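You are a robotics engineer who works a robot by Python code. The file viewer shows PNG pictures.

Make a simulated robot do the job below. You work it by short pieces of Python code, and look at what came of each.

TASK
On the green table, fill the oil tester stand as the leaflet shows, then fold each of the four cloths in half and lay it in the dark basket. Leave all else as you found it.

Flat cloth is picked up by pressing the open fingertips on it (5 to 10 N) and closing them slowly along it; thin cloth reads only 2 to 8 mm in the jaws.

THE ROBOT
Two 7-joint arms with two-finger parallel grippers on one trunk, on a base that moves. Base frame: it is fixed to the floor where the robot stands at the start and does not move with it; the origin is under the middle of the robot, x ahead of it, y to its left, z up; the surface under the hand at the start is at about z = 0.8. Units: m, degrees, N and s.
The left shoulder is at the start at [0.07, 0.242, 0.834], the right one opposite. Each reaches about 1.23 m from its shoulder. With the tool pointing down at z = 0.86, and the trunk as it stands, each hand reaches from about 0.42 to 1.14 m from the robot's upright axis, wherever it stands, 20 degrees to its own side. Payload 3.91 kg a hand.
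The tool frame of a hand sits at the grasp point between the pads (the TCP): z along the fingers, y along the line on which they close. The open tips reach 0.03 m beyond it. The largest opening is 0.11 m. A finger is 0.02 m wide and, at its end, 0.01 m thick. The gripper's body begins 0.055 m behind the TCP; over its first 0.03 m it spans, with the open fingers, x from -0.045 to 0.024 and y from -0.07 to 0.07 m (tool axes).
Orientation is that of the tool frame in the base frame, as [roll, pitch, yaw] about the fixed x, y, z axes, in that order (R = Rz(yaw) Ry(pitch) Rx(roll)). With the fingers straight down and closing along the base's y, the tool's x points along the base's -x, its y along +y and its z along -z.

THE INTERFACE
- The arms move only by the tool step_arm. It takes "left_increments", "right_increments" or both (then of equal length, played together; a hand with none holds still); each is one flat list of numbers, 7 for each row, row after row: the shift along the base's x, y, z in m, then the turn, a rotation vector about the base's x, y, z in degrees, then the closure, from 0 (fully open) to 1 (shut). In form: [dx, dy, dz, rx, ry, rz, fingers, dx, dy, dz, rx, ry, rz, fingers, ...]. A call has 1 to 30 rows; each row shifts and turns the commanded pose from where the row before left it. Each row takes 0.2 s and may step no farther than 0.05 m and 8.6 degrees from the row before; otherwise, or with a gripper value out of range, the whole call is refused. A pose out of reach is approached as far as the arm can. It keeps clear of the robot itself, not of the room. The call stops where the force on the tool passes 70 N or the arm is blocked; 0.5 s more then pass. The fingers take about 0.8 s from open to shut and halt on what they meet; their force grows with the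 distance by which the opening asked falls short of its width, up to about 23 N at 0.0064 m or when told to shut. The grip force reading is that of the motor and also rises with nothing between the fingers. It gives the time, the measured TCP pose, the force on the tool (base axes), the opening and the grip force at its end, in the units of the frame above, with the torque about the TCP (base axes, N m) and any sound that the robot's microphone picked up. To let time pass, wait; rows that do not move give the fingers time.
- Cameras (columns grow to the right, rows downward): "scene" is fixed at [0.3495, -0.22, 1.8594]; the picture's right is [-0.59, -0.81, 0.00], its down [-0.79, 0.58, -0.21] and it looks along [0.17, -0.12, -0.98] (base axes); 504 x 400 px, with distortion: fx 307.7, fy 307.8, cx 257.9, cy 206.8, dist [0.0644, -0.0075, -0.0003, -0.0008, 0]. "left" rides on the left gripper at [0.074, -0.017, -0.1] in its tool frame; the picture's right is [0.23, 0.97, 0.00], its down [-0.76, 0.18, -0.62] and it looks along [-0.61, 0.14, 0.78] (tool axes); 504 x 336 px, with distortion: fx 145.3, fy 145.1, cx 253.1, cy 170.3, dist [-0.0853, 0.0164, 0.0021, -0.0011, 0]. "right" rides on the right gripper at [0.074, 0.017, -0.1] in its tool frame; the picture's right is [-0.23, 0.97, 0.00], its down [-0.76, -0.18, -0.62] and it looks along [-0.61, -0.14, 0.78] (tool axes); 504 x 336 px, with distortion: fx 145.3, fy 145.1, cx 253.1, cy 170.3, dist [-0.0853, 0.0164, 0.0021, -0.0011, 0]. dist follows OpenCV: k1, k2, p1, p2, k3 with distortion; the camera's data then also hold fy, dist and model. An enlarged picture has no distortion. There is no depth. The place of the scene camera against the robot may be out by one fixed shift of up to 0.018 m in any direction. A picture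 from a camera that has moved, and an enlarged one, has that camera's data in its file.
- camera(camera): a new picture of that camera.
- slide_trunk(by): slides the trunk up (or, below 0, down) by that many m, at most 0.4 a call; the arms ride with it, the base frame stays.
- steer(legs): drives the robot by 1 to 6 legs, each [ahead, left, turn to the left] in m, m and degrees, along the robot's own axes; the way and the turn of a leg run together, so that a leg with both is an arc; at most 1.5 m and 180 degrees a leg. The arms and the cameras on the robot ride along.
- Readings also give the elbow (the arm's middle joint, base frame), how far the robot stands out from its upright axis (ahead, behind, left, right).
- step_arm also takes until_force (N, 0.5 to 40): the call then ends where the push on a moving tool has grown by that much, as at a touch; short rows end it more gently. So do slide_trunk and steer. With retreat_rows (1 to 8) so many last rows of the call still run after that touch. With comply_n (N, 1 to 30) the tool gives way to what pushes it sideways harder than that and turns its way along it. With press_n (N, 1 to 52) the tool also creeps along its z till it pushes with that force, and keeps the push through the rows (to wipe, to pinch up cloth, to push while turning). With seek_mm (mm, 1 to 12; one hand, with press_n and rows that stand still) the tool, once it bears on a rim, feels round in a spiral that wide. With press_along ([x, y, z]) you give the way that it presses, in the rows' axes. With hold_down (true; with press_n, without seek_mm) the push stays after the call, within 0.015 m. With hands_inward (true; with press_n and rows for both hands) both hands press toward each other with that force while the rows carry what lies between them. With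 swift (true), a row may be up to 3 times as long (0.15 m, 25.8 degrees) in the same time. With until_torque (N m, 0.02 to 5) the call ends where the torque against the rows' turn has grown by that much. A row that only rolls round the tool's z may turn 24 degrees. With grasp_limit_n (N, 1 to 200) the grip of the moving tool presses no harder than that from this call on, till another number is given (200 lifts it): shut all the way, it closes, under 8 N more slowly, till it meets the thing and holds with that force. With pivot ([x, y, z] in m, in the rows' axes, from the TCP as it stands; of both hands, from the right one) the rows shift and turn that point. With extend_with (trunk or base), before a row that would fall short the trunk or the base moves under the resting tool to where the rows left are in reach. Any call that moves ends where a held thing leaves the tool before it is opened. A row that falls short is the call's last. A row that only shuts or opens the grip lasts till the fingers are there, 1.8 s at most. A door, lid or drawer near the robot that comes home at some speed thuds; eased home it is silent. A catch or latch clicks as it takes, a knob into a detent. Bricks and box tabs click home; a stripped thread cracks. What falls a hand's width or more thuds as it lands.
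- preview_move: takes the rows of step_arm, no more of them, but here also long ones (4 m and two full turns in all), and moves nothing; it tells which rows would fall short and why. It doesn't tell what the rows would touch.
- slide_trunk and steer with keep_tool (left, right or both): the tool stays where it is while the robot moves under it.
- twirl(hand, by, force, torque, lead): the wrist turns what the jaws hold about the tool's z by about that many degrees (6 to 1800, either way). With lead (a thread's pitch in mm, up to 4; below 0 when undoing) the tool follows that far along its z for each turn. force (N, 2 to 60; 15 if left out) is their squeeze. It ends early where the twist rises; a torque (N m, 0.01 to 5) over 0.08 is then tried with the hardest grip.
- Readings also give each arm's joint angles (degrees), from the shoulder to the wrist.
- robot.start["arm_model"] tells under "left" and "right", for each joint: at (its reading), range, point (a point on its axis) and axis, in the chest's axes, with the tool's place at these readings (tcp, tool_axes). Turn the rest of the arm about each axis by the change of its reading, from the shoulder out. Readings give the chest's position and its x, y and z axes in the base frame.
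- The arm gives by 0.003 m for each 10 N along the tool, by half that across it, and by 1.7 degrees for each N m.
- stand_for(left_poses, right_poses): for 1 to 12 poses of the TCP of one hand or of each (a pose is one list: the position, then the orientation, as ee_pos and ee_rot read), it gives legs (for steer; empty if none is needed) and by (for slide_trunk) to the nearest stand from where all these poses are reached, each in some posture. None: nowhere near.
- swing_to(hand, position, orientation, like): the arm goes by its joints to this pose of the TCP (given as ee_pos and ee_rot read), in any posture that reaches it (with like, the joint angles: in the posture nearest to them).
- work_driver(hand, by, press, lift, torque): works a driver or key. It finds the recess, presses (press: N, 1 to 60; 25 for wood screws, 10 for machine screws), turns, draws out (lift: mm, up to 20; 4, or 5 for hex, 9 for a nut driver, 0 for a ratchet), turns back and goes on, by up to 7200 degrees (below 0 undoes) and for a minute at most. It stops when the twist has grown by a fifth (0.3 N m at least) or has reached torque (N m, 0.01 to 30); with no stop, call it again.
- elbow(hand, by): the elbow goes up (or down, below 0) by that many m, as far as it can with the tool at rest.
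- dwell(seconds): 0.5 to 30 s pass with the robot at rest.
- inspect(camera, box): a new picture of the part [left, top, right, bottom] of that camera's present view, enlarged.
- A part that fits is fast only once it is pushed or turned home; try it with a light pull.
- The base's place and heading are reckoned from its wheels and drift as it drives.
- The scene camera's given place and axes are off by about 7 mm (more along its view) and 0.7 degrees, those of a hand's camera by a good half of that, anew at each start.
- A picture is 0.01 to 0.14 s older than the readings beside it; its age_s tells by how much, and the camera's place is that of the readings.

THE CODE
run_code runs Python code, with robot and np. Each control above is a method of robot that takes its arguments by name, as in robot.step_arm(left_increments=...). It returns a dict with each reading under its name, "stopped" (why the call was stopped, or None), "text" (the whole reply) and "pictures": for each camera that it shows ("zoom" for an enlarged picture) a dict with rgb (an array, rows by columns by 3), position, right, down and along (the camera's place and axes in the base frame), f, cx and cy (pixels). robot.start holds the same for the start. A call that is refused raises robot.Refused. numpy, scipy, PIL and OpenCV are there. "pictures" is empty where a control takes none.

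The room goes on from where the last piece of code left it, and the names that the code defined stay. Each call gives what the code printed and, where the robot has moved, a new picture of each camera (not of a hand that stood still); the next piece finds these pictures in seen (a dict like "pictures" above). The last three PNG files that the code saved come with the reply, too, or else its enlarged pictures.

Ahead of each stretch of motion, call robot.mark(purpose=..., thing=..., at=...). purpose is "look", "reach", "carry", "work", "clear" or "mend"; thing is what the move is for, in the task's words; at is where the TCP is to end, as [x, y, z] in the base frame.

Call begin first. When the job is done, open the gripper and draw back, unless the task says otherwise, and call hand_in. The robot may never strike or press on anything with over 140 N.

Request:
begin()

```text
The code runs in /workdir/runs/start0.
clock: 0.0
left_ee_pos: [0.7748, -0.0884, 1.0714]
left_ee_rot: [179.9, 0.1, 180.0]
left_wrist_force: [0.0, 0.0, 0.0]
left_torque: [0.0, 0.0, 0.0]
left_grip_width: 0.11
left_gripper_force: 0.1
left_joint angles: [130.3, 12.1, -103.7, 72.8, -51.7, 97.7, -121.4]
left_elbow: [0.485, 0.32, 1.175]
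right_ee_pos: [0.5685, -0.6826, 1.0786]
right_ee_rot: [179.9, 0.0, 179.9]
right_wrist_force: [0.0, 0.0, 0.0]
right_torque: [0.0, 0.0, 0.0]
right_grip_width: 0.11
right_gripper_force: 0.1
right_joint angles: [6.4, 128.9, 2.7, 89.8, 129.0, -98.3, 1.6]
right_elbow: [0.069, -0.662, 1.178]
trunk travel left (down, up): [-0.279, 0.661]
robot x, y, heading: [-0.0025, -0.0003, 0.1]
stands out: [0.83, 0.27, 0.41, 0.77]
chest position: [0.0063, -0.0036, 0.8337]
chest axes: [[1.0, 0.0, -0.0075], [0.0, 1.0, 0.0042], [0.0075, -0.0042, 1.0]]
at 0 s; pictures: scene, right, left
```

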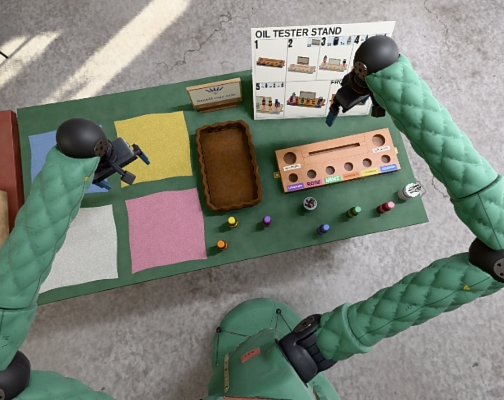

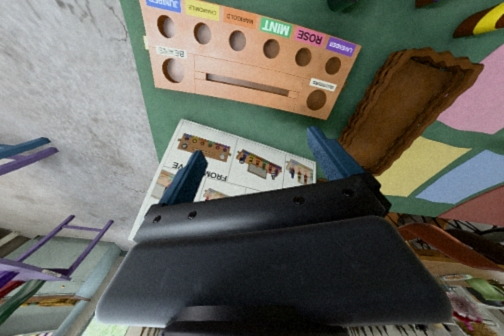

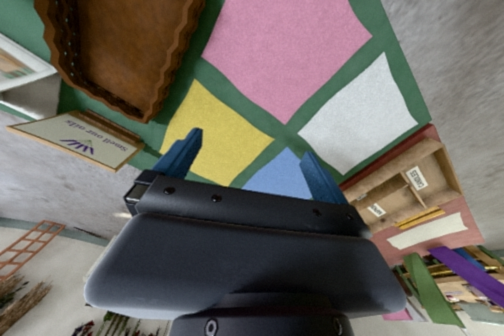

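```python
import numpy as np, cv2, json
from PIL import Image
print(robot.start.keys())
for k,v in robot.start['pictures'].items():
    print(k,{a:(b if a!='rgb' else b.shape) for a,b in v.items()})
print(robot.start['arm_model'])
r=robot.inspect(camera='scene',box=[245,15,405,125])
Image.fromarray(r['pictures']['zoom']['rgb']).save('a.png')
print({a:(b if a!='rgb' else b.shape) for a,b in r['pictures']['zoom'].items()})
r=robot.inspect(camera='scene',box=[265,120,435,245])
Image.fromarray(r['pictures']['zoom']['rgb']).save('b.png')
r=robot.inspect(camera='scene',box=[175,65,305,265])
Image.fromarray(r['pictures']['zoom']['rgb']).save('c.png')
```

```text
dict_keys(['stopped', 'text', 'clock', 'left_ee_pos', 'left_ee_rot', 'left_wrist_force', 'left_torque', 'left_grip_width', 'left_gripper_force', 'left_joint angles', 'left_elbow', 'right_ee_pos', 'right_ee_rot', 'right_wrist_force', 'right_torque', 'right_grip_width', 'right_gripper_force', 'right_joint angles', 'right_elbow', 'trunk travel left (down, up)', 'robot x, y, heading', 'stands out', 'chest position', 'chest axes', 'pictures', 'arm_model'])
scene {'position': array([ 0.3495, -0.22  ,  1.8594]), 'right': array([-0.5895, -0.8078,  0.    ]), 'down': array([-0.7901,  0.5765, -0.2084]), 'along': array([ 0.1683, -0.1228, -0.9781]), 'f': 307.7, 'cx': 257.9, 'cy': 206.8, 'fy': 307.8, 'dist': array([ 0.0644, -0.0075, -0.0003, -0.0008,  0.    ]), 'model': 'radial', 'age_s': 0.042, 'rgb': (400, 504, 3)}
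right {'position': array([ 0.4939, -0.6659,  1.1789]), 'right': array([0.2287, 0.9735, 0.0012]), 'down': array([ 0.7619, -0.1798,  0.6223]), 'along': array([ 0.606 , -0.1413, -0.7828]), 'f': 145.3, 'cx': 253.1, 'cy': 170.3, 'fy': 145.1, 'dist': array([-0.0853,  0.0164,  0.0021, -0.0011,  0.    ]), 'model': 'radial', 'age_s': 0.036, 'rgb': (336, 504, 3)}
left {'position': array([ 0.7013, -0.1059,  1.1715]), 'right': array([-0.227 ,  0.9739,  0.002 ]), 'down': array([0.761 , 0.1761, 0.6244]), 'along': array([ 0.6077,  0.1432, -0.7812]), 'f': 145.3, 'cx': 253.1, 'cy': 170.3, 'fy': 145.1, 'dist': array([-0.0853,  0.0164,  0.0021, -0.0011,  0.    ]), 'model': 'radial', 'age_s': 0.032, 'rgb': (336, 504, 3)}
{'left': {'at': [130.34, 12.09, -103.72, 72.76, -51.69, 97.75, -121.43], 'range': [[-66.0, 170.0], [-23.0, 147.0], [-147.0, 147.0], [2.0, 144.0], [-164.0, 164.0], [-115.0, 115.0], [-172.0, 172.0]], 'point': [[0.0638, 0.1594, 0.0005], [0.0638, 0.246, 0.0002], [0.1839, 0.2804, 0.1036], [0.4757, 0.3255, 0.3434], [0.5808, 0.2086, 0.3902], [0.7555, -0.0781, 0.4405], [0.7564, -0.0784, 0.3855]], 'axis': [[0.0, -1.0, 0.0042], [-0.653, 0.0032, 0.7573], [-0.7406, -0.2122, -0.6376], [0.5967, 0.2287, -0.7692], [-0.5146, 0.8445, -0.1482], [0.853, 0.5217, 0.011], [-0.0164, 0.0058, 0.9998]], 'slides': [False, False, False, False, False, False, False], 'tcp': [0.7586, -0.0792, 0.2505], 'tool_axes': [[-0.9999, -0.0004, -0.0164], [-0.0003, 1.0, -0.0058], [0.0164, -0.0058, -0.9998]]}, 'right': {'at': [6.45, 128.93, 2.73, 89.78, 128.98, -98.3, 1.6], 'range': [[-66.0, 170.0], [-23.0, 147.0], [-147.0, 147.0], [2.0, 144.0], [-164.0, 164.0], [-115.0, 115.0], [-172.0, 172.0]], 'point': [[0.0637, -0.1523, 0.0019], [0.0637, -0.239, 0.0022], [0.0515, -0.3647, 0.104], [0.0597, -0.6571, 0.3472], [0.2144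, -0.6815, 0.3958], [0.5495, -0.6721, 0.4497], [0.5503, -0.6725, 0.3947]], 'axis': [[0.0, -1.0, 0.0042], [-0.9928, -0.0005, -0.1197], [-0.0752, -0.7752, 0.6272], [-0.1403, 0.6309, 0.763], [0.987, 0.0276, 0.1586], [0.0268, -0.9996, 0.0071], [0.0147, -0.0067, -0.9999]], 'slides': [False, False, False, False, False, False, False], 'tcp': [0.5522, -0.6734, 0.2597], 'tool_axes': [[-0.9999, 0.0011, -0.0147], [0.0012, 1.0, -0.0067], [0.0147, -0.0067, -0.9999]]}}
{'position': array([ 0.3495, -0.22  ,  1.8594]), 'right': array([-0.5895, -0.8078,  0.    ]), 'down': array([-0.7901,  0.5765, -0.2084]), 'along': array([ 0.1683, -0.1228, -0.9781]), 'f': 984.8, 'cx': 40.8, 'cy': 625.9, 'age_s': 0.042, 'rgb': (396, 504, 3)}
at 0 s; pictures: a.png, b.png, c.png
```

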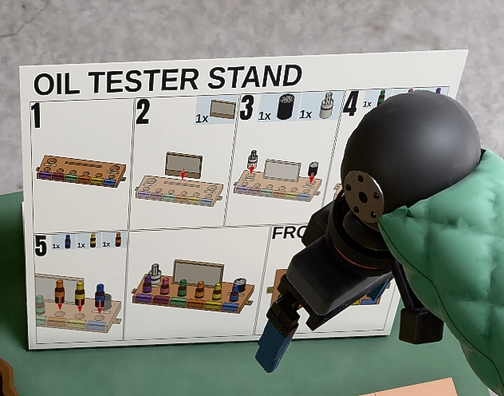

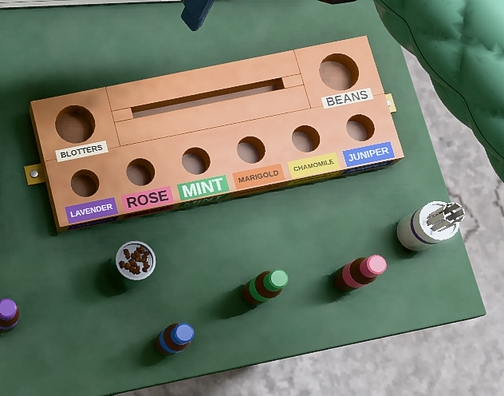

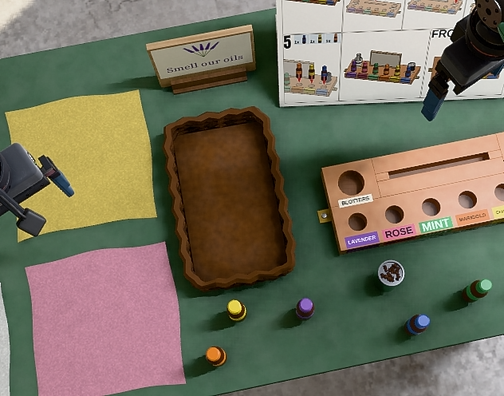

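```python
def zoom(cam,box,name=None):
    r=robot.inspect(camera=cam,box=[int(b) for b in box])
    p=r['pictures']['zoom']
    if name: Image.fromarray(p['rgb']).save(name)
    return p
def mosaic(ps,name,cols=2):
    ims=[p['rgb'] if isinstance(p,dict) else p for p in ps]
    h=max(i.shape[0] for i in ims); w=max(i.shape[1] for i in ims)
    rows=(len(ims)+cols-1)//cols
    M=np.zeros((rows*h,cols*w,3),np.uint8)
    for k,i in enumerate(ims):
        M[(k//cols)*h:(k//cols)*h+i.shape[0],(k%cols)*w:(k%cols)*w+i.shape[1]]=i
    Image.fromarray(M).save(name)
mosaic([zoom('scene',[250,30,325,80]),zoom('scene',[310,30,385,80]),zoom('scene',[250,75,325,125]),zoom('scene',[310,72,385,122])],'a.png')
p=zoom('right',[130,110,330,250]); 
q=zoom('right',[165,115,255,175]); q2=zoom('right',[235,130,325,190]); q3=zoom('right',[135,160,225,220])
mosaic([x['rgb'][::-1,::-1] for x in (p,q,q2,q3)],'b.png')
```

```text
at 0 s; pictures: a.png, b.png
```

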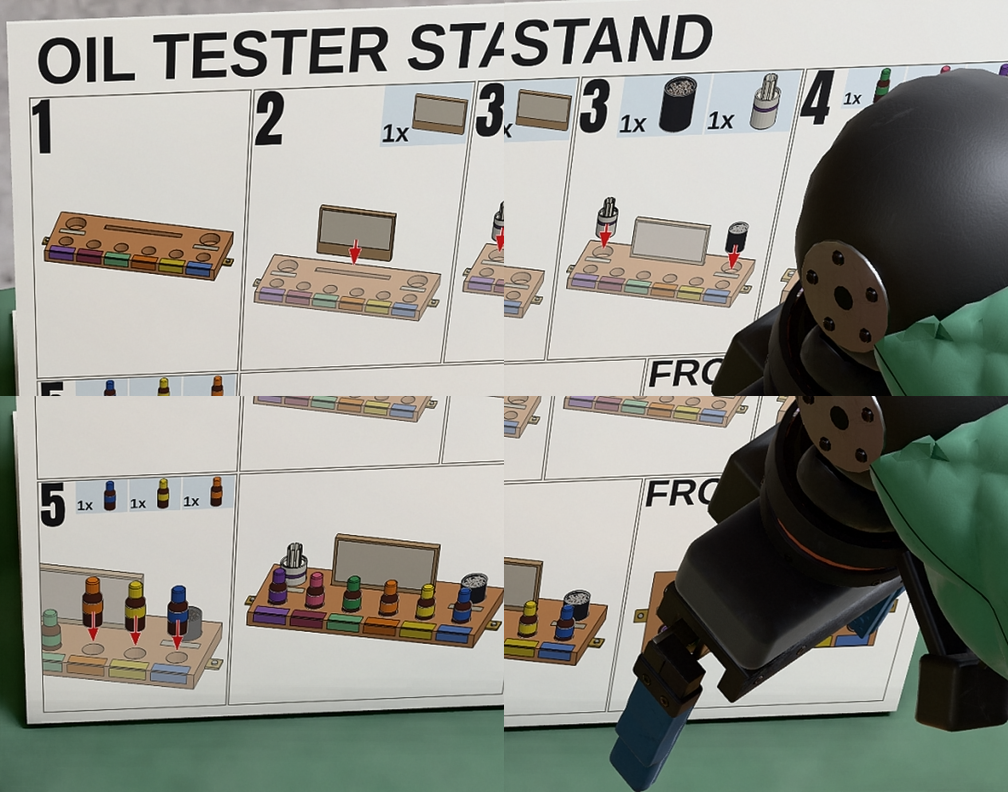

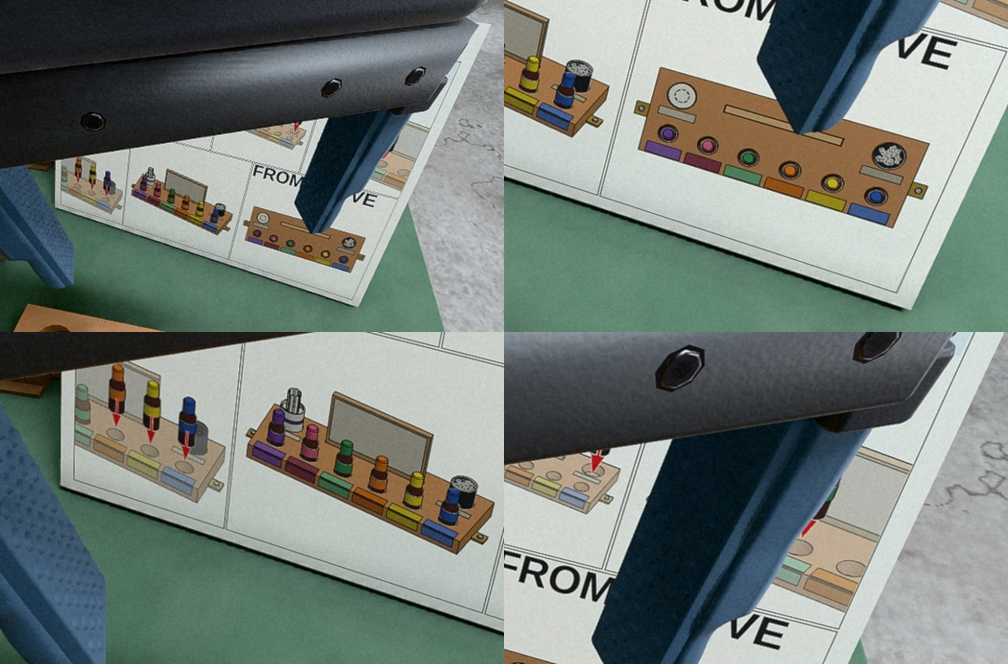

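```python
mosaic([zoom('scene',[178,68,252,122]),zoom('left',[0,95,160,185]),zoom('scene',[375,170,435,220]),zoom('scene',[290,185,365,240])],'a.png')
mosaic([zoom('scene',[205,200,285,260]),zoom('scene',[185,110,275,220]),zoom('left',[20,0,220,135]),zoom('right',[320,0,504,180])],'b.png')
mosaic([zoom('scene',[0,90,220,310]),zoom('right',[130,0,370,130]),zoom('left',[150,0,440,200]),zoom('left',[330,110,504,260])],'c.png')
```

```text
at 0 s; pictures: a.png, b.png, c.png
```

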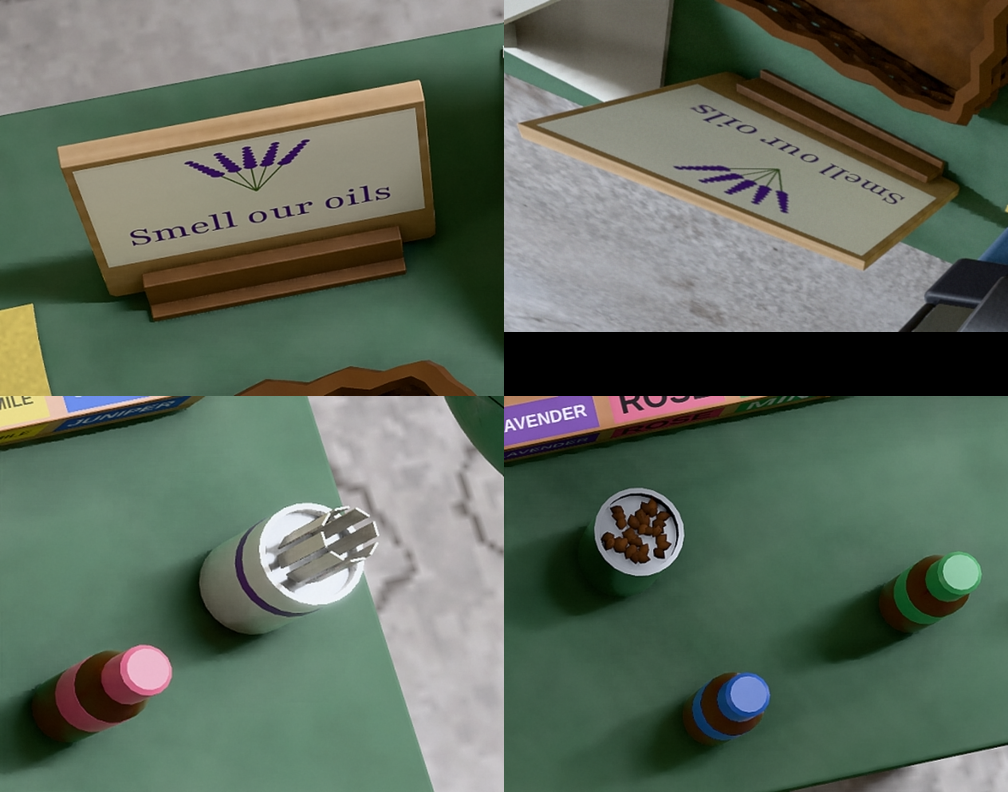

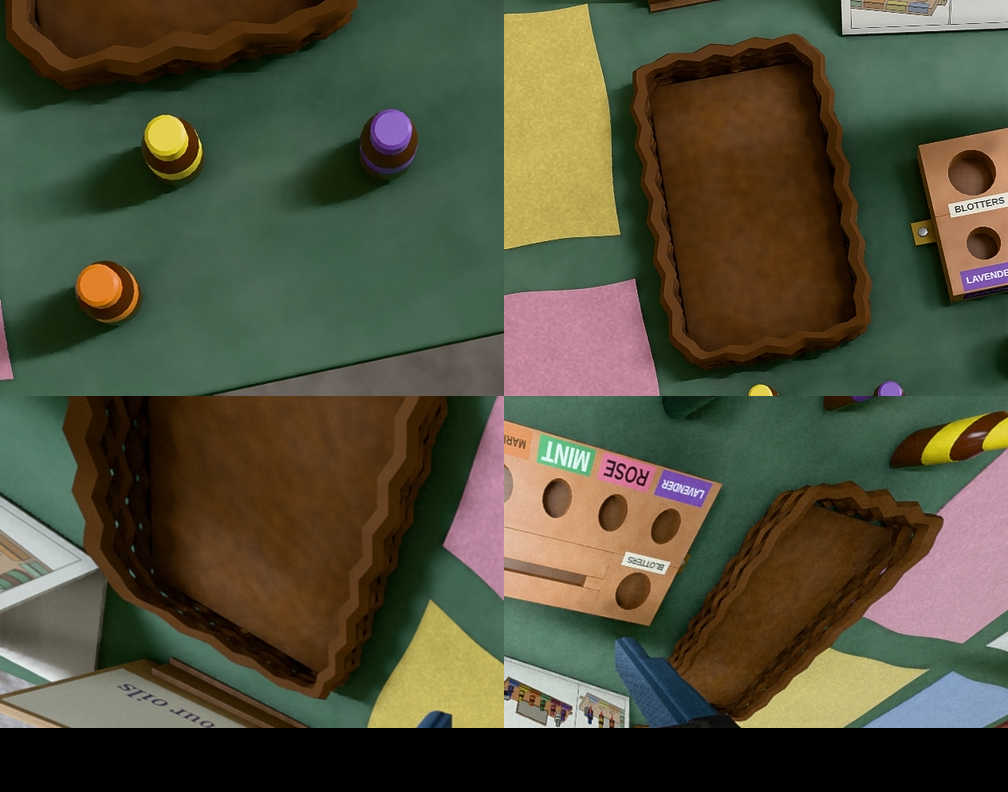

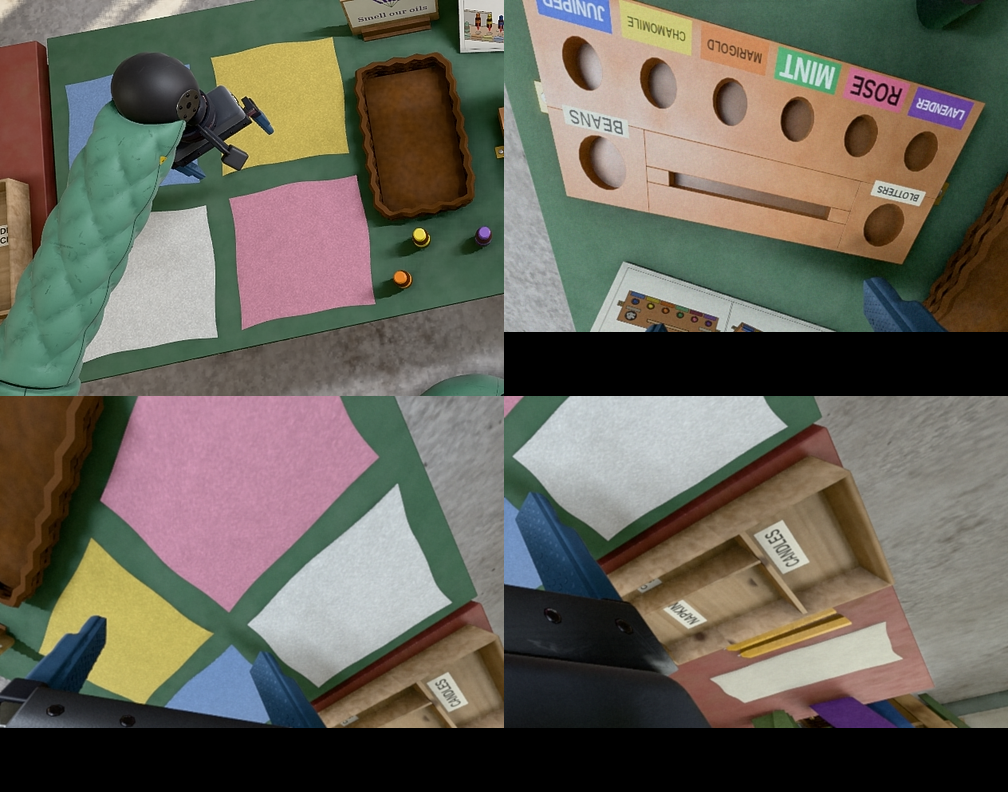

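```python
from scipy.spatial.transform import Rotation as Rot
from scipy.optimize import least_squares
np.set_printoptions(precision=4,suppress=True,linewidth=160)
def Kof(p):
    return np.array([[p['f'],0,p['cx']],[0,p.get('fy',p['f']),p['cy']],[0,0,1.]])
def Rof(p):
    M=np.array([p['right'],p['down'],p['along']],float).T
    U,_,V=np.linalg.svd(M); return U@V
def ray(p,uv):
    d=p.get('dist',None)
    if d is not None:
        xy=cv2.undistortPointsIter(np.array([[uv]],float),Kof(p),np.array(d,float),None,None,(cv2.TERM_CRITERIA_COUNT|cv2.TERM_CRITERIA_EPS,100,1e-9))[0,0]
    else:
        xy=np.array([(uv[0]-p['cx'])/p['f'],(uv[1]-p['cy'])/p.get('fy',p['f'])])
    v=Rof(p)@np.array([xy[0],xy[1],1.]); return np.array(p['position'],float),v/np.linalg.norm(v)
def onz(p,uv,z):
    o,v=ray(p,uv); return o+v*(z-o[2])/v[2]
def proj(p,X):
    X=np.atleast_2d(np.array(X,float)); c=(X-p['position'])@Rof(p)
    d=p.get('dist',np.zeros(5))
    uv,_=cv2.projectPoints(c,np.zeros(3),np.zeros(3),Kof(p),np.array(d,float))
    return uv[:,0,:].squeeze()
def tri(*obs):
    A=np.zeros((3,3));b=np.zeros(3);L=[]
    for p,uv in obs:
        o,v=ray(p,uv);M=np.eye(3)-np.outer(v,v);A+=M;b+=M@o;L.append((o,M))
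    X=np.linalg.solve(A,b)
    return X,[round(float(np.linalg.norm(M@(X-o))),4) for o,M in L]
S0=robot.start['pictures']['scene'];L0=robot.start['pictures']['left'];R0=robot.start['pictures']['right']
zs=zoom('scene',[268,120,408,230]); zr=zoom('right',[130,0,370,130])
def grid(p,scale=2,step=50):
    im=cv2.resize(p['rgb'],None,fx=scale,fy=scale,interpolation=cv2.INTER_CUBIC)
    return im
Image.fromarray(grid(zs)).save('a.png');Image.fromarray(grid(zr)).save('b.png')
print(zs['f'],zr['f'])
```

```text
1110.7 269.6
at 0 s; pictures: a.png, b.png
```

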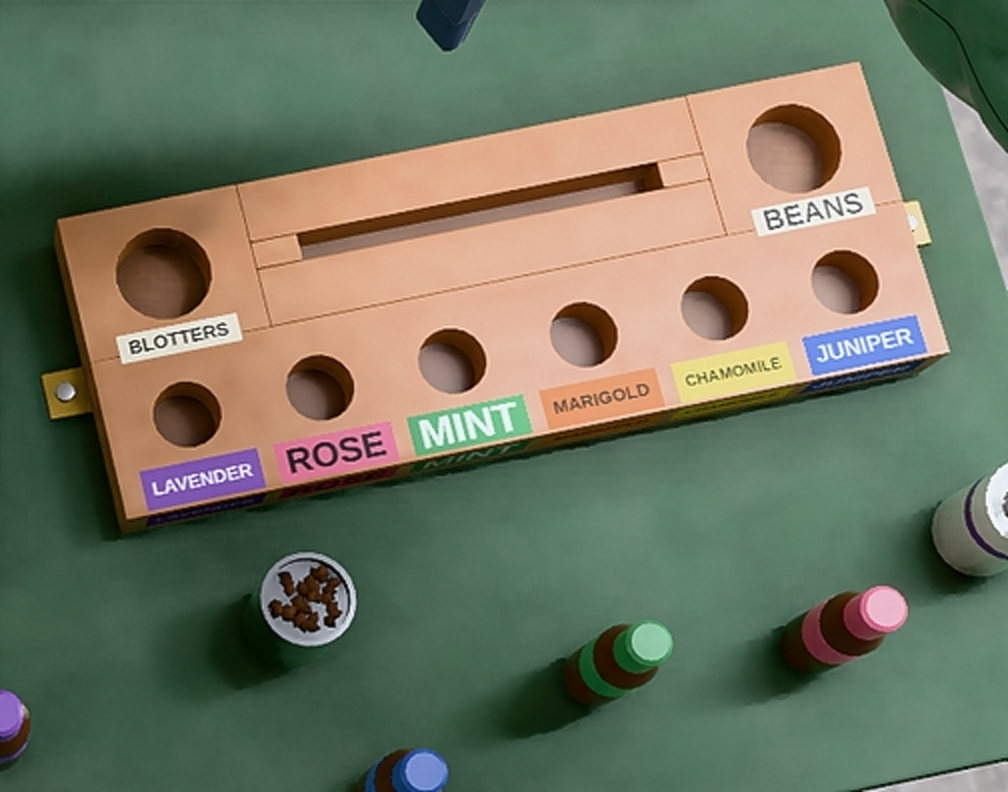

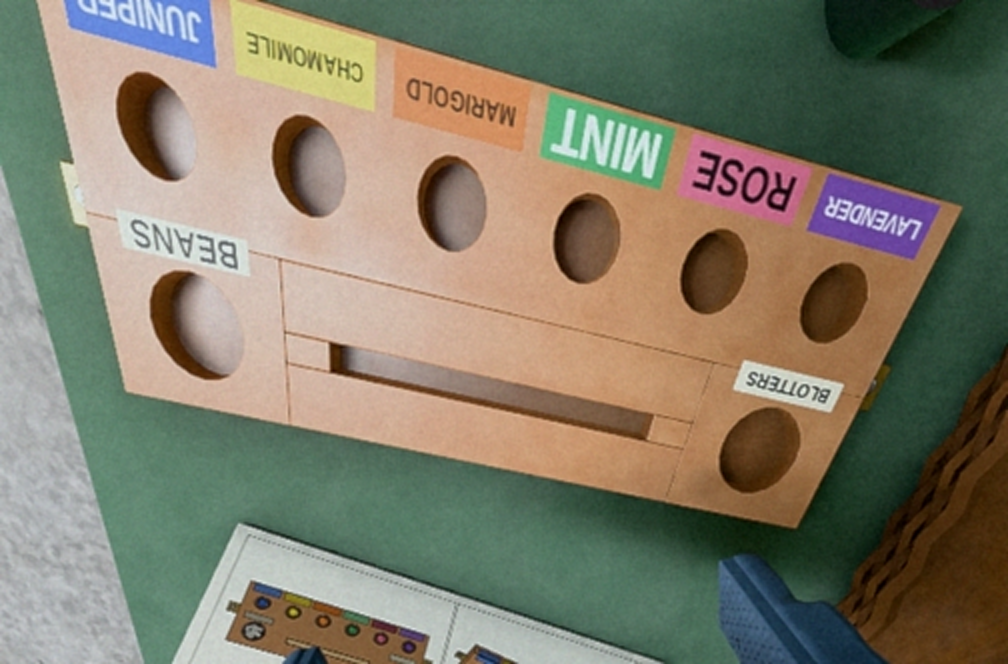

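```python
def h(uv,s=2): return ((uv[0]+.5)/s-.5,(uv[1]+.5)/s-.5)
pairs={'cBL':((57,219),(797,527)),'cBR':((860,62),(127,390)),'cFL':((125,519),(962,206)),
'blot':((164,273),(760,450)),'bean':((794,148),(197,325)),
'lav':((187,414),(834,303)),'rose':((320,387),(714,271)),'mint':((452,361),(587,239)),'mari':((584,334),(452,204)),'cham':((714,308),(309,166)),'juni':((845,282),(157,126)),
's1':((298,233),(647,441)),'s2':((303,259),(653,414)),'s3':((657,162),(331,372)),'s4':((664,188),(330,342))}
for k,(a,b) in pairs.items():
    X,e=tri((zs,h(a)),(zr,h(b))); print(k,X,e, onz(zs,h(a),0.835),onz(zr,h(b),0.835))
```

```text
cBL [ 0.6513 -0.517   0.8332] [0.0031, 0.0031] [ 0.6539 -0.5174  0.835 ] [ 0.6471 -0.5176  0.835 ]
cBR [ 0.4848 -0.8842  0.837 ] [0.0042, 0.0042] [ 0.4847 -0.8905  0.835 ] [ 0.4855 -0.8806  0.835 ]
cFL [ 0.5121 -0.4536  0.831 ] [0.0016, 0.0016] [ 0.5131 -0.4525  0.835 ] [ 0.5103 -0.4564  0.835 ]
blot [ 0.5982 -0.5424  0.8349] [0.0024, 0.0024] [ 0.6007 -0.5428  0.835 ] [ 0.5957 -0.5425  0.835 ]
bean [ 0.4685 -0.8216  0.8511] [0.0026, 0.0026] [ 0.4692 -0.8339  0.835 ] [ 0.4688 -0.8267  0.835 ]
lav [ 0.5358 -0.5086  0.8336] [0.0015, 0.0015] [ 0.5371 -0.5081  0.835 ] [ 0.5342 -0.5095  0.835 ]
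rose [ 0.5088 -0.5682  0.8357] [0.0012, 0.0012] [ 0.5101 -0.5682  0.835 ] [ 0.5077 -0.5683  0.835 ]
mint [ 0.4822 -0.6272  0.8372] [0.0003, 0.0003] [ 0.4828 -0.628   0.835 ] [ 0.4819 -0.627   0.835 ]
mari [ 0.4557 -0.6859  0.8396] [0.0005, 0.0005] [ 0.4558 -0.6883  0.835 ] [ 0.4557 -0.6859  0.835 ]
cham [ 0.4293 -0.7443  0.8399] [0.0013, 0.0013] [ 0.4288 -0.7479  0.835 ] [ 0.4293 -0.7445  0.835 ]
juni [ 0.4022 -0.8046  0.8369] [0.0024, 0.0024] [ 0.4013 -0.8081  0.835 ] [ 0.4031 -0.803   0.835 ]
s1 [ 0.5763 -0.6068  0.8389] [0.0013, 0.0013] [ 0.5785 -0.6084  0.835 ] [ 0.5759 -0.6061  0.835 ]
s2 [ 0.5646 -0.6018  0.8355] [0.0017, 0.0017] [ 0.5664 -0.602   0.835 ] [ 0.5629 -0.6018  0.835 ]
s3 [ 0.5017 -0.7637  0.8537] [0.0013, 0.0013] [ 0.5034 -0.7744  0.835 ] [ 0.5033 -0.7686  0.835 ]
s4 [ 0.49   -0.7602  0.849 ] [0.0013, 0.0013] [ 0.4909 -0.7684  0.835 ] [ 0.491  -0.7634  0.835 ]
at 0 s; pictures: none, as the robot has not moved
```

```python
zs_sign=zoom('scene',[178,68,252,122]); zl_sign=zoom('left',[0,95,160,185])
for k,(a,b) in {'TL':((59,148),(864,268)),'TR':((421,81),(521,123)),'BLf':((108,296),(958,193)),'holdL':((150,311),(946,166)),'holdR':((405,264),(765,71))}.items():
    b=(b[0]-504,b[1]); print(k,*tri((zs_sign,a),(zl_sign,b)))
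for k,uv in {'tabFR':(428,221),'tabBL':(18,108),'tabF1':(40,304),'tabB':(250,71),'pinkBL':(125,200),'pinkBR':(196,188),'pinkFR':(206,259),'pinkFL':(132,273),
 'yelBL':(115,121),'yelBR':(183,111),'yelFR':(192,175),'yelFL':(121,187),'whBR':(112,205),'whFR':(118,278),'blBL':(28,136),'leafL':(254,120),'leafR':(385,114)}.items():
    print(k,onz(S0,uv,0.8))
for k,uv in {'yel':(231,220),'or':(220,244),'pur':(267,219),'blue':(326,227),'green':(357,209),'pink':(390,204)}.items(): print(k,onz(S0,uv,0.885))
print('beans',onz(S0,(310,203),0.855),'blot',onz(S0,(414,190),0.86))
for uv in [(197,128),(246,121),(260,203),(209,212)]: print('basket',onz(S0,uv,0.85))
a=zoom('scene',[100,95,220,290]);b=zoom('left',[150,0,440,200])
Image.fromarray(grid(a)).save('a.png');Image.fromarray(grid(b)).save('b.png')
```

```text
TL [ 0.985  -0.3868  0.9143] [0.0014, 0.0014]
TR [ 0.9041 -0.5527  0.9159] [0.0051, 0.0051]
BLf [ 0.9739 -0.3784  0.7995] [0.0012, 0.0012]
holdL [ 0.9583 -0.3949  0.7835] [0.002, 0.002]
holdR [ 0.8954 -0.5246  0.7866] [0.0031, 0.0031]
tabFR [ 0.1479 -0.7947  0.8   ]
tabBL [1.3388 0.1329 0.8   ]
tabF1 [0.6854 0.3961 0.8   ]
tabB [ 0.9793 -0.6423  0.8   ]
pinkBL [0.825  0.0077 0.8   ]
pinkBR [ 0.7167 -0.2156  0.8   ]
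pinkFR [ 0.4894 -0.1047  0.8   ]
pinkFL [0.5966 0.1173 0.8   ]
yelBL [ 1.1007 -0.1192  0.8   ]
yelBR [ 0.9913 -0.3427  0.8   ]
yelFR [ 0.7651 -0.2309  0.8   ]
yelFL [ 0.8735 -0.0056  0.8   ]
whBR [0.8356 0.0526 0.8   ]
whFR [0.6099 0.1619 0.8   ]
blBL [1.2235 0.1571 0.8   ]
leafL [ 0.8072 -0.5361  0.8   ]
leafR [ 0.5379 -0.9401  0.8   ]
yel [ 0.5331 -0.2472  0.885 ]
or [ 0.4908 -0.1753  0.885 ]
pur [ 0.4676 -0.3424  0.885 ]
blue [ 0.3362 -0.4788  0.885 ]
green [ 0.3236 -0.5954  0.885 ]
pink [ 0.2746 -0.6904  0.885 ]
beans [ 0.4302 -0.4944  0.855 ] blot [ 0.2627 -0.7964  0.86  ]
basket [ 0.8786 -0.3408  0.85  ]
basket [ 0.7992 -0.496   0.85  ]
basket [ 0.5296 -0.3602  0.85  ]
basket [ 0.605  -0.2045  0.85  ]
at 0 s; pictures: a.png, b.png
```

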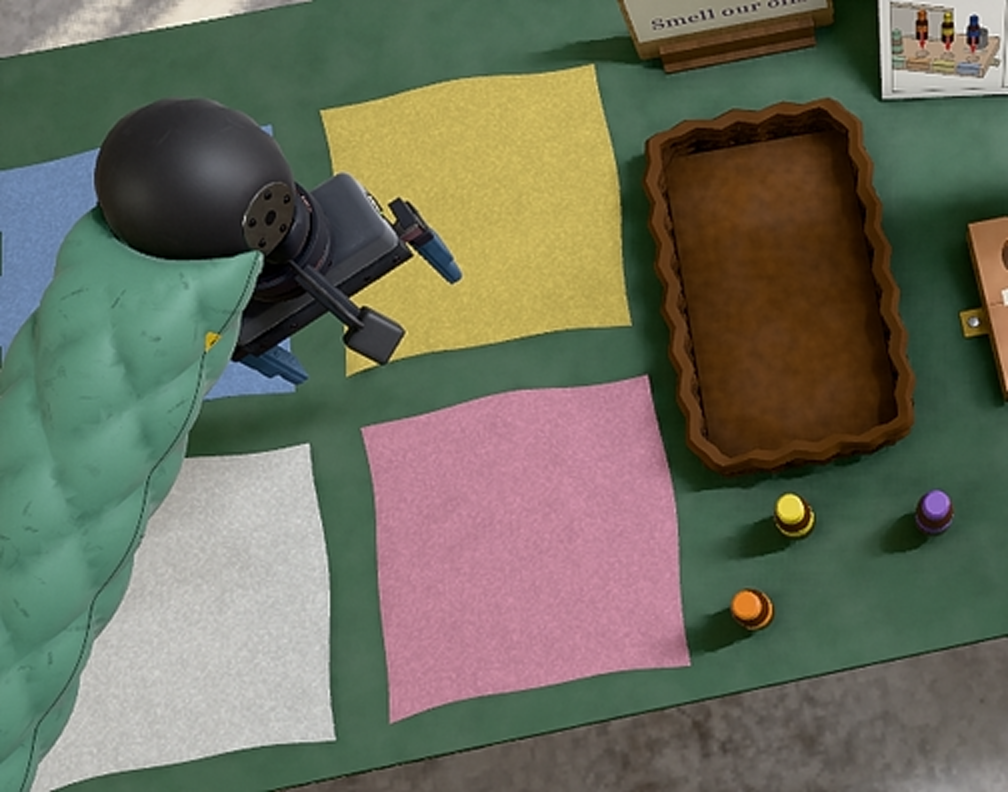

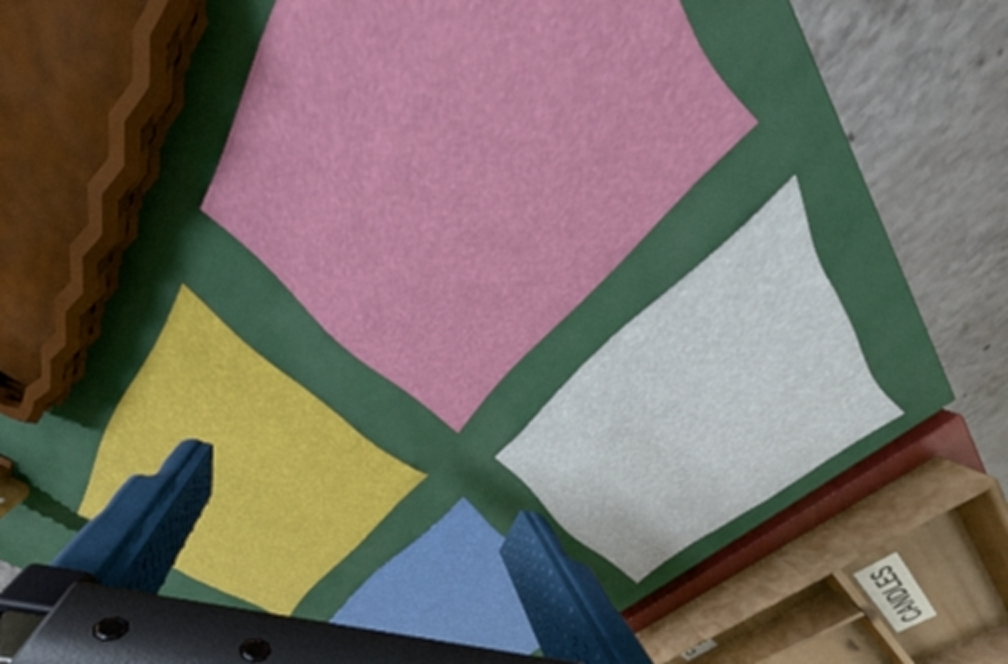

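```python
import time, pickle
t=time.time(); p=zoom('right',[250,0,334,56]); print(time.time()-t,{a:(b if a!='rgb' else b.shape) for a,b in p.items()})
t=time.time(); p=zoom('right',[400,0,484,56]); print(time.time()-t,{a:(b if a!='rgb' else b.shape) for a,b in p.items()})
t=time.time(); p=zoom('scene',[300,130,384,197]); print(time.time()-t,{a:(b if a!='rgb' else b.shape) for a,b in p.items()})
r=robot.camera(camera='right'); print(r.keys(), r['text'])
```

```text
0.3669123649597168 {'position': array([ 0.4939, -0.6659,  1.1789]), 'right': array([0.2287, 0.9735, 0.0012]), 'down': array([ 0.7619, -0.1798,  0.6223]), 'along': array([ 0.606 , -0.1413, -0.7828]), 'f': 668.7, 'cx': 48.1, 'cy': 890.0, 'age_s': 0.036, 'rgb': (332, 504, 3)}
0.2733275890350342 {'position': array([ 0.4939, -0.6659,  1.1789]), 'right': array([0.2287, 0.9735, 0.0012]), 'down': array([ 0.7619, -0.1798,  0.6223]), 'along': array([ 0.606 , -0.1413, -0.7828]), 'f': 726.2, 'cx': -800.7, 'cy': 968.5, 'age_s': 0.036, 'rgb': (332, 504, 3)}
0.30216050148010254 {'position': array([ 0.3495, -0.22  ,  1.8594]), 'right': array([-0.5895, -0.8078,  0.    ]), 'down': array([-0.7901,  0.5765, -0.2084]), 'along': array([ 0.1683, -0.1228, -0.9781]), 'f': 1824.1, 'cx': -242.4, 'cy': 452.9, 'age_s': 0.042, 'rgb': (396, 504, 3)}
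dict_keys(['stopped', 'text', 'taken', 'pictures']) taken
at 0 s; pictures: 031_zoom.png, 032_zoom.png, 033_zoom.png
```

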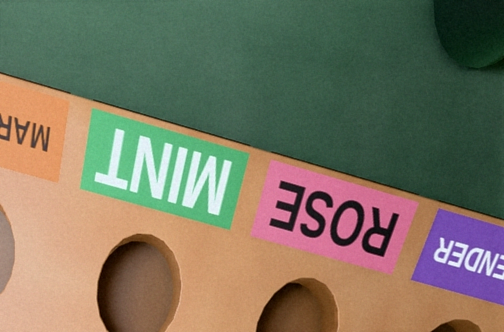

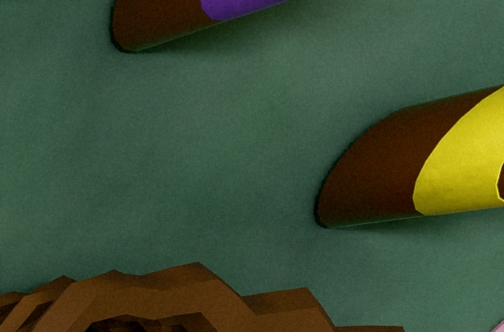

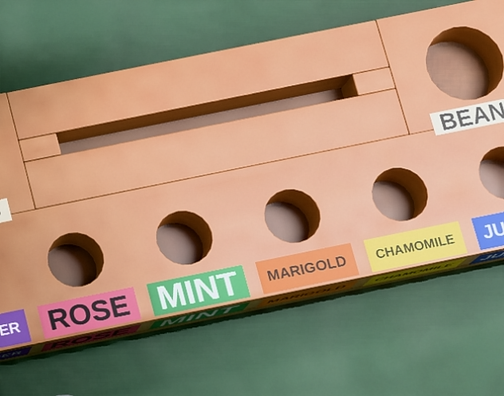

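```python
VIEWS={}
def view(cam,name=None,box=None,f=None):
    base=robot.camera(camera=cam)['pictures'][cam]
    H,W=base['rgb'].shape[:2]
    if box is None: box=[0,0,W,H] if cam=='scene' else [0,0,W,235]
    tw,th=(84,66) if cam=='scene' else (90,60)
    f=f or (1846. if cam=='scene' else 800.)
    nx=max(1,int(np.ceil((box[2]-box[0]-tw)/(tw*0.85)))+1); ny=max(1,int(np.ceil((box[3]-box[1]-th)/(th*0.8)))+1)
    tiles=[]
    for y in np.linspace(box[1],max(box[1],box[3]-th),ny):
        for x in np.linspace(box[0],max(box[0],box[2]-tw),nx):
            tiles.append(zoom(cam,[round(x),round(y),min(W,round(x)+tw),min(H,round(y)+th)]))
    x0=min((0-t['cx'])/t['f'] for t in tiles);x1=max((t['rgb'].shape[1]-t['cx'])/t['f'] for t in tiles)
    y0=min((0-t['cy'])/t['f'] for t in tiles);y1=max((t['rgb'].shape[0]-t['cy'])/t['f'] for t in tiles)
    cx=float(round(-x0*f));cy=float(round(-y0*f));Wd=int((x1-x0)*f);Hd=int((y1-y0)*f)
    acc=np.zeros((Hd,Wd,3),np.float32);wt=np.zeros((Hd,Wd),np.float32)
    for t in tiles:
        s=f/t['f'];hh,ww=t['rgb'].shape[:2]
        ox=cx-s*t['cx'];oy=cy-s*t['cy']
        X0=max(0,int(ox)-1);Y0=max(0,int(oy)-1);X1=min(Wd,int(ox+s*ww)+2);Y1=min(Hd,int(oy+s*hh)+2)
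        M=np.array([[s,0,ox-X0],[0,s,oy-Y0]])
        w=np.minimum.outer(np.minimum(np.arange(hh),np.arange(hh)[::-1]),np.minimum(np.arange(ww),np.arange(ww)[::-1])).astype(np.float32)**2
        a=cv2.warpAffine(t['rgb'].astype(np.float32),M,(X1-X0,Y1-Y0),flags=cv2.INTER_CUBIC,borderMode=cv2.BORDER_REPLICATE)
        w=cv2.warpAffine(w,M,(X1-X0,Y1-Y0))
        acc[Y0:Y1,X0:X1]+=a*w[...,None];wt[Y0:Y1,X0:X1]+=w
    img=np.clip(acc/np.maximum(wt,1e-6)[...,None],0,255).astype(np.uint8)
    v=dict(cam=cam,rgb=img,f=f,cx=cx,cy=cy,position=np.array(base['position']),right=base['right'],down=base['down'],along=base['along'])
    if name: VIEWS[name]=v
    return v
t=time.time()
view('scene','s0',box=[0,10,450,320]);view('right','r0');view('left','l0')
print(time.time()-t,[ (k,v['rgb'].shape) for k,v in VIEWS.items()])
for n,k in zip('abc',['s0','r0','l0']):
    im=VIEWS[k]['rgb'];Image.fromarray(cv2.resize(im,None,fx=.5,fy=.5,interpolation=cv2.INTER_AREA)).save(n+'.png')
```

```text
29.647113800048828 [('s0', (1833, 2636, 3)), ('r0', (1479, 3098, 3)), ('l0', (1479, 3098, 3))]
at 0 s; pictures: a.png, b.png, c.png
```

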